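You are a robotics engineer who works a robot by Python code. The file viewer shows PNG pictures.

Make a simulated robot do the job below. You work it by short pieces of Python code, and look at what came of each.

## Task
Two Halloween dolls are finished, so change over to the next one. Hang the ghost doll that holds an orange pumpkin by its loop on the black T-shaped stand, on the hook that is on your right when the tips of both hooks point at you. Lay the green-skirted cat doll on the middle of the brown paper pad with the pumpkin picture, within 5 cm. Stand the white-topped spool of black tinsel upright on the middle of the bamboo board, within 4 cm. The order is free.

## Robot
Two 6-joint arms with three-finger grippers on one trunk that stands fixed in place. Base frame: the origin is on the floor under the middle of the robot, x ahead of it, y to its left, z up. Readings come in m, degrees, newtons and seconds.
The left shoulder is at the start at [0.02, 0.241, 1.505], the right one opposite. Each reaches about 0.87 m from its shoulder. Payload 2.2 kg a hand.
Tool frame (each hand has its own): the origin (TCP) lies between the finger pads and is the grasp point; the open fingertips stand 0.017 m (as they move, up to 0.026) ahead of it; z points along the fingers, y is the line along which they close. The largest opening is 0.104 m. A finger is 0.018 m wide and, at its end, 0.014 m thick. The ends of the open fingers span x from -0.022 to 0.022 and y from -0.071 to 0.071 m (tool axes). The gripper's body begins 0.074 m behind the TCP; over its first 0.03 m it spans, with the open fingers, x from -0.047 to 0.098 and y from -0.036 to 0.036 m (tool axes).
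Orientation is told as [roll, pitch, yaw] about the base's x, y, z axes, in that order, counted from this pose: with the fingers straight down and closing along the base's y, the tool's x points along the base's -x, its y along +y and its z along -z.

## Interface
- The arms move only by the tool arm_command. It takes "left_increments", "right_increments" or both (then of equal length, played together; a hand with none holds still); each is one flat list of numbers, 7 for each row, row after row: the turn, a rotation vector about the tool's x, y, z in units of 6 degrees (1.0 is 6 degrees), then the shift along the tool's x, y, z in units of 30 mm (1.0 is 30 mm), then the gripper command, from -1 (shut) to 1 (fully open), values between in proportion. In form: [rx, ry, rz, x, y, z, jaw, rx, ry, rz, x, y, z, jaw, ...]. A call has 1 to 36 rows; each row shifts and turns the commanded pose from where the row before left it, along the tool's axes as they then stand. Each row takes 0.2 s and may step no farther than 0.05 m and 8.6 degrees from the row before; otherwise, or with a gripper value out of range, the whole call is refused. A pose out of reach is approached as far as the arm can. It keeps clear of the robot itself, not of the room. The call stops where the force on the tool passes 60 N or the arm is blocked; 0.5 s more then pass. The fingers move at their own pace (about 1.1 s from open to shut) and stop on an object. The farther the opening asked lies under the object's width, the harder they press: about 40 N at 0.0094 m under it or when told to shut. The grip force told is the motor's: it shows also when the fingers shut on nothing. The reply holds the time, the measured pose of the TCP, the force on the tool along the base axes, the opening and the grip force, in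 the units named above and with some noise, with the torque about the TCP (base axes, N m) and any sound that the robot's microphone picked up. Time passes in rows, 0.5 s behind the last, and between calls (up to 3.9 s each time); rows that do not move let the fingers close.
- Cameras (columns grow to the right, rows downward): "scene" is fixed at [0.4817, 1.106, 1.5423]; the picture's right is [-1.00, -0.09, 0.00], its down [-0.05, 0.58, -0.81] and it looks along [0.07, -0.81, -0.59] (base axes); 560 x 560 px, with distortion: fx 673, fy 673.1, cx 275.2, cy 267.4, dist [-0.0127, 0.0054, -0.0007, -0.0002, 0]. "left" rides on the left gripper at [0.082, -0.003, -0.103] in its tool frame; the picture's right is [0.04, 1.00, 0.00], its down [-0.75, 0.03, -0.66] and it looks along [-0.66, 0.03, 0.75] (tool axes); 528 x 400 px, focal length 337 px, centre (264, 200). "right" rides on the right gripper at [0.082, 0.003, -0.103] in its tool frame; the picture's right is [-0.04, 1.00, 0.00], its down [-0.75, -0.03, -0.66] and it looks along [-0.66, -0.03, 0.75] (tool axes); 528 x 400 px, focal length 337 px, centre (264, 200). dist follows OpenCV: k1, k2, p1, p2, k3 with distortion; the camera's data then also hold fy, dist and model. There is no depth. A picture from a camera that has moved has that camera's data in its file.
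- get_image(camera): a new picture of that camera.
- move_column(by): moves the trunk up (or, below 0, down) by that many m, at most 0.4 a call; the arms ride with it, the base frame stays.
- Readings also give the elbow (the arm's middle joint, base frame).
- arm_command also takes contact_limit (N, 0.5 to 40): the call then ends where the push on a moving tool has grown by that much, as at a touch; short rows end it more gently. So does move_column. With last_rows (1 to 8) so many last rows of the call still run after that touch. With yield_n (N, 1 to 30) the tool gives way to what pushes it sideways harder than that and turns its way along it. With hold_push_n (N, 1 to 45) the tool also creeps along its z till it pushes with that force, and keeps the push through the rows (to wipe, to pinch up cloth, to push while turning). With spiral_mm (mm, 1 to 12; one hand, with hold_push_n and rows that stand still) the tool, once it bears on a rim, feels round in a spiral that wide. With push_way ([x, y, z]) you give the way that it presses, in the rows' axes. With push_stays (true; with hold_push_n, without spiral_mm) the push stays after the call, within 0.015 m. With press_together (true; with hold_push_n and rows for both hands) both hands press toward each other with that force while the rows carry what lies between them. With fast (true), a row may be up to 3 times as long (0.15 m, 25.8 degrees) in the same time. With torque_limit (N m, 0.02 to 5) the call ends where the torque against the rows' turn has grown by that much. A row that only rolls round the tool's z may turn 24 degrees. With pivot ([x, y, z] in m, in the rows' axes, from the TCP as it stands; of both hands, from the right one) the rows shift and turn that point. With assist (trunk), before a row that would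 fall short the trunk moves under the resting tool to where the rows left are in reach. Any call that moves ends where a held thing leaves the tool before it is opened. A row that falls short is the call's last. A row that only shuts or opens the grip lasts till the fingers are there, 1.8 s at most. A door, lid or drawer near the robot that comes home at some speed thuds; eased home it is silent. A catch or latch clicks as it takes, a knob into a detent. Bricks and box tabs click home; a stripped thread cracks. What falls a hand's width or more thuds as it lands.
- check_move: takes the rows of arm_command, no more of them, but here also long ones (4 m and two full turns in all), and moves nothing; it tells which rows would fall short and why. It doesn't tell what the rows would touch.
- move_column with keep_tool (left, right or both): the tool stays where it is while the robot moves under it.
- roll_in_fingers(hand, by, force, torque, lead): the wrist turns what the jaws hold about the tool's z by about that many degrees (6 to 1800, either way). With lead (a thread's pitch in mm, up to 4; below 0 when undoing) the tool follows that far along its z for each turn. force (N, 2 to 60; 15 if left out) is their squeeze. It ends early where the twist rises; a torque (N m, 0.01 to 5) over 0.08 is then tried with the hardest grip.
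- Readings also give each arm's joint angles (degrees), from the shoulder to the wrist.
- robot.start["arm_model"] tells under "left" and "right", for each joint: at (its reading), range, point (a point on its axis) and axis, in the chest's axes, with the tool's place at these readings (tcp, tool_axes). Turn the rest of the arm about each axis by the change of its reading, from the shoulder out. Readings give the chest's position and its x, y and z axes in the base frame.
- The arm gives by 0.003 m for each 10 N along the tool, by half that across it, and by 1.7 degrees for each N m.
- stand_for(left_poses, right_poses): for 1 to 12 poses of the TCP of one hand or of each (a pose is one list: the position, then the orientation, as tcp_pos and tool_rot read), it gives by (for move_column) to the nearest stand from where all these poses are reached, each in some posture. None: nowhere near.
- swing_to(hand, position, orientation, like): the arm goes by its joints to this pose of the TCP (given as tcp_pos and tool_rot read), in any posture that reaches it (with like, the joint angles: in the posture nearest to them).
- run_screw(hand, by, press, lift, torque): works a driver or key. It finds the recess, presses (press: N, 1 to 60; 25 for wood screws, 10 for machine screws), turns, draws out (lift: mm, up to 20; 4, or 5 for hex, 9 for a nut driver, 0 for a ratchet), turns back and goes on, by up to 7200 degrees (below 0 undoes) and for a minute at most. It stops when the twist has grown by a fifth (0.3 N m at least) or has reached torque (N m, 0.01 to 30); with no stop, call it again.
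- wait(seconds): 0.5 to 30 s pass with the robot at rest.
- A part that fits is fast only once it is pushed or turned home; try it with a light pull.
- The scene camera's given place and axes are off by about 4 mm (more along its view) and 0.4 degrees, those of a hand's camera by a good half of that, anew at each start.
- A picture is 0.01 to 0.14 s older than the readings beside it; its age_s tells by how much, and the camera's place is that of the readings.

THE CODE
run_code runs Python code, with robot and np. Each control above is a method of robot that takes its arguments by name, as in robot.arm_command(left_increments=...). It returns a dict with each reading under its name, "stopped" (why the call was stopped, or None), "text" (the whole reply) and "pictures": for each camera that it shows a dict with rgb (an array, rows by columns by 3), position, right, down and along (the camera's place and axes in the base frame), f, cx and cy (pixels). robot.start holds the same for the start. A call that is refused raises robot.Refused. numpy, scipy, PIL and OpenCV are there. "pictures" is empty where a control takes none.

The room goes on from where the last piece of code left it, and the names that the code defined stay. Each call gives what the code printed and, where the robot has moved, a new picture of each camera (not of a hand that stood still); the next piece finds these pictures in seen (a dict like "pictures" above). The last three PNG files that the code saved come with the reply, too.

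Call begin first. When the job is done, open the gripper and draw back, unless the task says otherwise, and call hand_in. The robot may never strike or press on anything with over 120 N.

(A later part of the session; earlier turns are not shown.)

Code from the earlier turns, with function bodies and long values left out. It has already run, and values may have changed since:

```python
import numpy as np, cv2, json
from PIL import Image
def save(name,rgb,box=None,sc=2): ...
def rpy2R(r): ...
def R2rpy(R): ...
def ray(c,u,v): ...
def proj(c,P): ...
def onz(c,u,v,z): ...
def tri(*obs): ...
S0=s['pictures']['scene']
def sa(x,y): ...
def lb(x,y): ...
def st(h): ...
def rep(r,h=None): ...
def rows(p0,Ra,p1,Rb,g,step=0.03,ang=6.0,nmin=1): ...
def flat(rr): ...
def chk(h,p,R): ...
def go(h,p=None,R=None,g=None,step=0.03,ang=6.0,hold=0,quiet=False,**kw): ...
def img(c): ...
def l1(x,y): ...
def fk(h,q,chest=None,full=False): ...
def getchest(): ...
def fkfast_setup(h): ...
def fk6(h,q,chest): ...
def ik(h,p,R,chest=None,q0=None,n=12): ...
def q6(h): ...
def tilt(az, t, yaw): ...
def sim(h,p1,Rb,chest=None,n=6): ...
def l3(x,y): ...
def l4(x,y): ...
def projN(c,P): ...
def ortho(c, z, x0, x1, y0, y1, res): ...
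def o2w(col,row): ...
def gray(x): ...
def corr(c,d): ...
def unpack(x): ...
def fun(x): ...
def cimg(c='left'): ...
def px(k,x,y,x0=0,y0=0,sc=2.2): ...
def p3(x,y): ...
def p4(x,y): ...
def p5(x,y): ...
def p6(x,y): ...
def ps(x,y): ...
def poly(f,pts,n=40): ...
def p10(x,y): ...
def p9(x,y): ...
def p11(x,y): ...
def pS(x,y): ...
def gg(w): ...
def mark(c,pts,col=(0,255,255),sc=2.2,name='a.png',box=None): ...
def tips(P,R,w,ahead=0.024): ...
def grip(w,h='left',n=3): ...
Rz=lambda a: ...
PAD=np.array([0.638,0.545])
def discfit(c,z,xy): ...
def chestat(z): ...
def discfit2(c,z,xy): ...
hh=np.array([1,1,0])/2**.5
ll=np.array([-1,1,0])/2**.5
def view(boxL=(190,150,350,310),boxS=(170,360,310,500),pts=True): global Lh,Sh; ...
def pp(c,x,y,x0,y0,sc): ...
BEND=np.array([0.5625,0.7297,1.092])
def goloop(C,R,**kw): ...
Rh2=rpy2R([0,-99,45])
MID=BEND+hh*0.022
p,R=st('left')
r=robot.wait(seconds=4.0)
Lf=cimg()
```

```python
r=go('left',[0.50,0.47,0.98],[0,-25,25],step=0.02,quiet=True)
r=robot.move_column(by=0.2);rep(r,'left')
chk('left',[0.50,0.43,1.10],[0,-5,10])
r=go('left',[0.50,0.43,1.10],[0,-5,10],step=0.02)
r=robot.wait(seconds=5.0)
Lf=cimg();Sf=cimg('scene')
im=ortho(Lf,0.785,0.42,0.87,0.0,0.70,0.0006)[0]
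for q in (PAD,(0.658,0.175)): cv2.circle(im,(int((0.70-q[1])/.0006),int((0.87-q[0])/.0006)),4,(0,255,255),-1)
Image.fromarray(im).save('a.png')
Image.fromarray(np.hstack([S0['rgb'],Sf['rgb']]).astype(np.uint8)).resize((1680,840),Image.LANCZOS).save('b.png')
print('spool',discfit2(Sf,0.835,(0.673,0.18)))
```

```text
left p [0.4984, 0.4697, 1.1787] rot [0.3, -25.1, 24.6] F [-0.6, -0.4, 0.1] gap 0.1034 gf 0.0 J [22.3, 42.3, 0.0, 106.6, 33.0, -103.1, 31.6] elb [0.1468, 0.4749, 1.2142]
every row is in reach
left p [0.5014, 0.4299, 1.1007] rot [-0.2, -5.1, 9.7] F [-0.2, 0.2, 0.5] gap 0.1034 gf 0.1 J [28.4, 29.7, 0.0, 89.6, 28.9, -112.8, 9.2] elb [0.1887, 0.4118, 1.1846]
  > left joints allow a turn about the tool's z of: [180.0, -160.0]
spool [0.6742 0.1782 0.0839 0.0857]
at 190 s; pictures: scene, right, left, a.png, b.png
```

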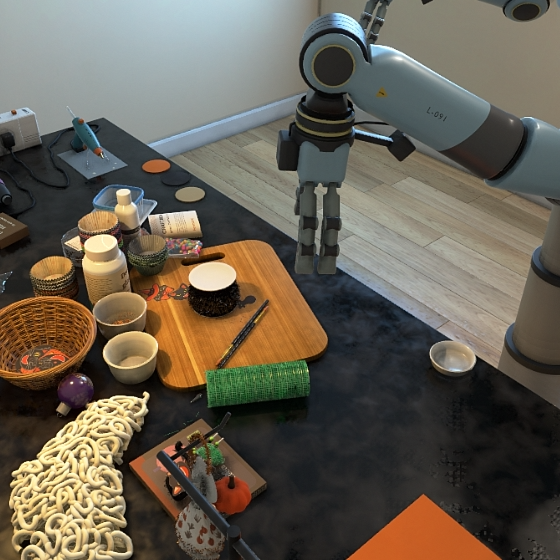

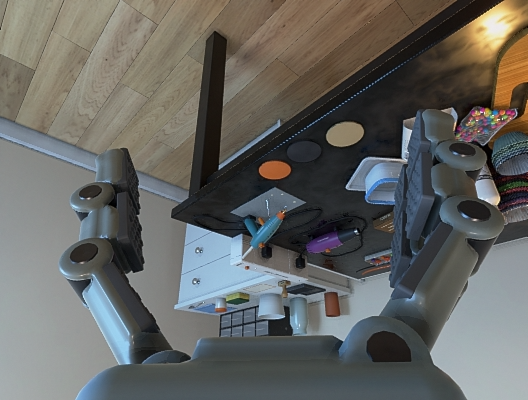

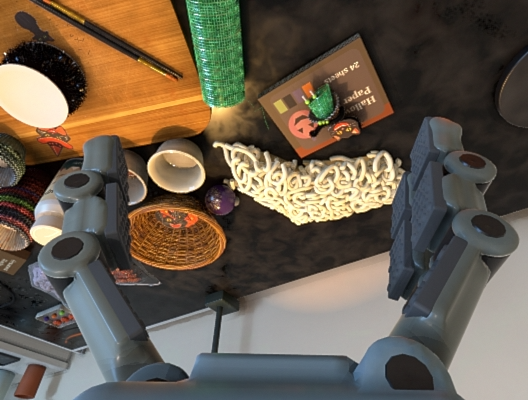

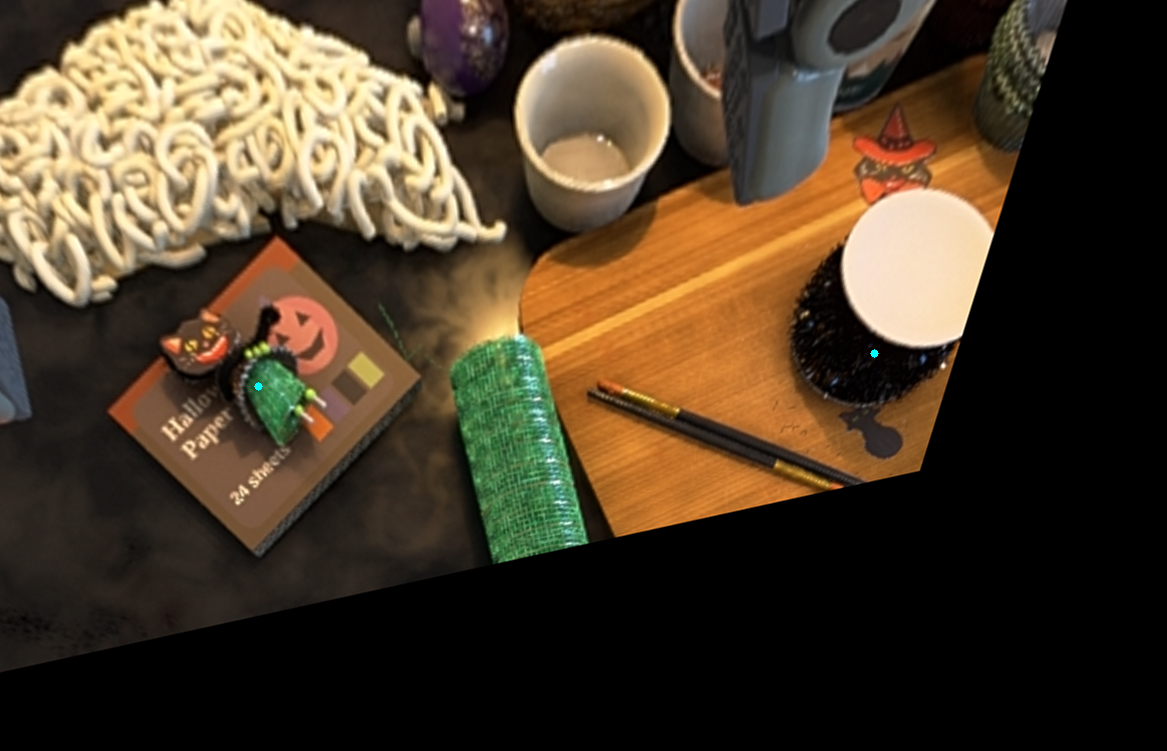

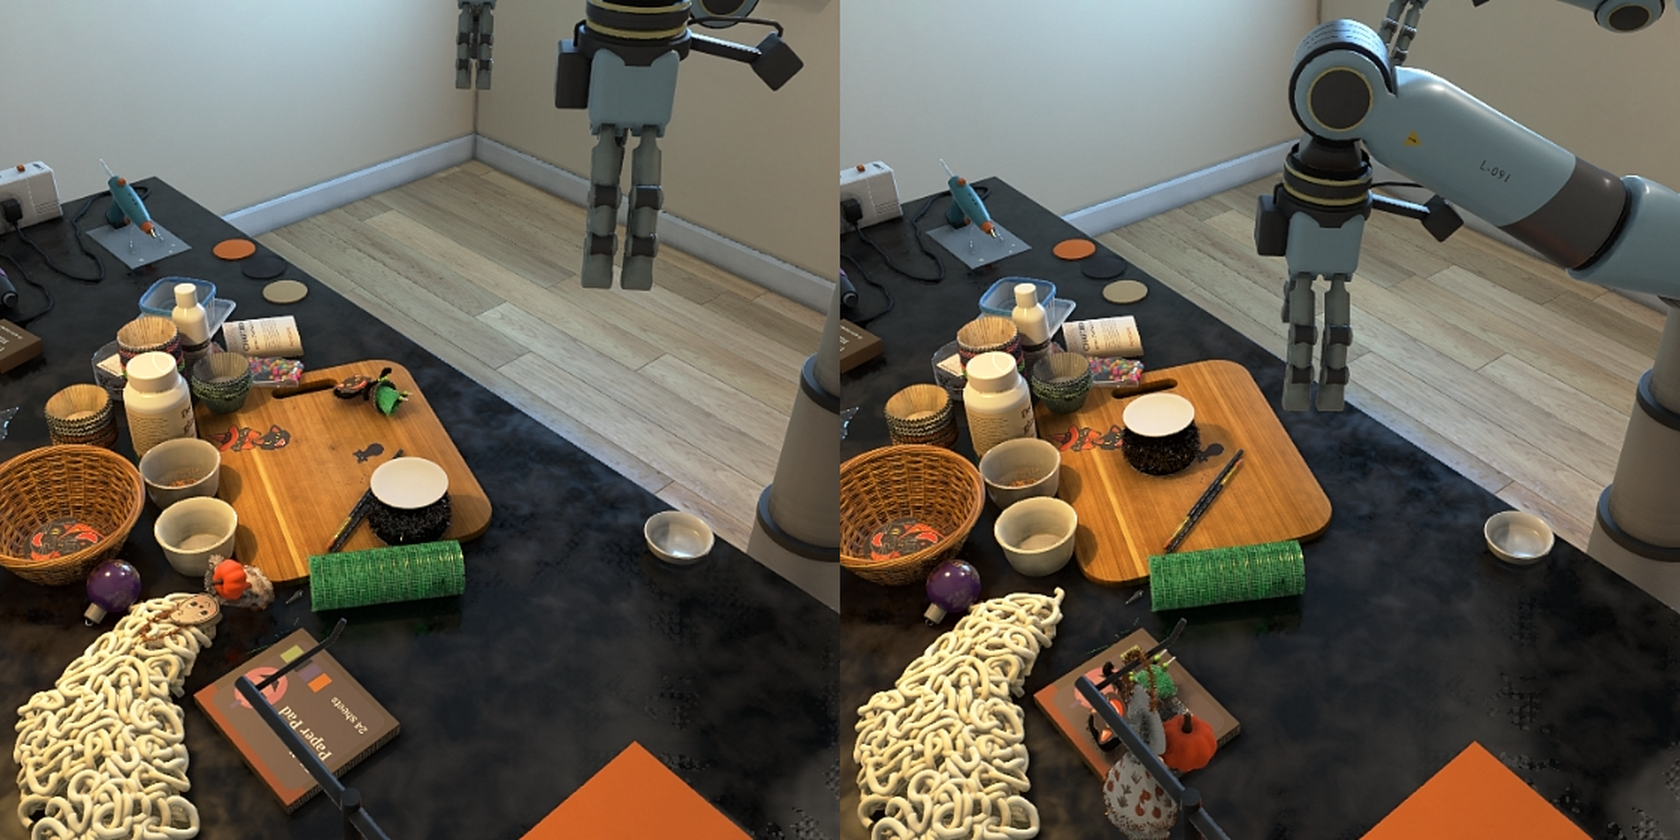

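Request:
hand_in()

```text
Handed in.
```

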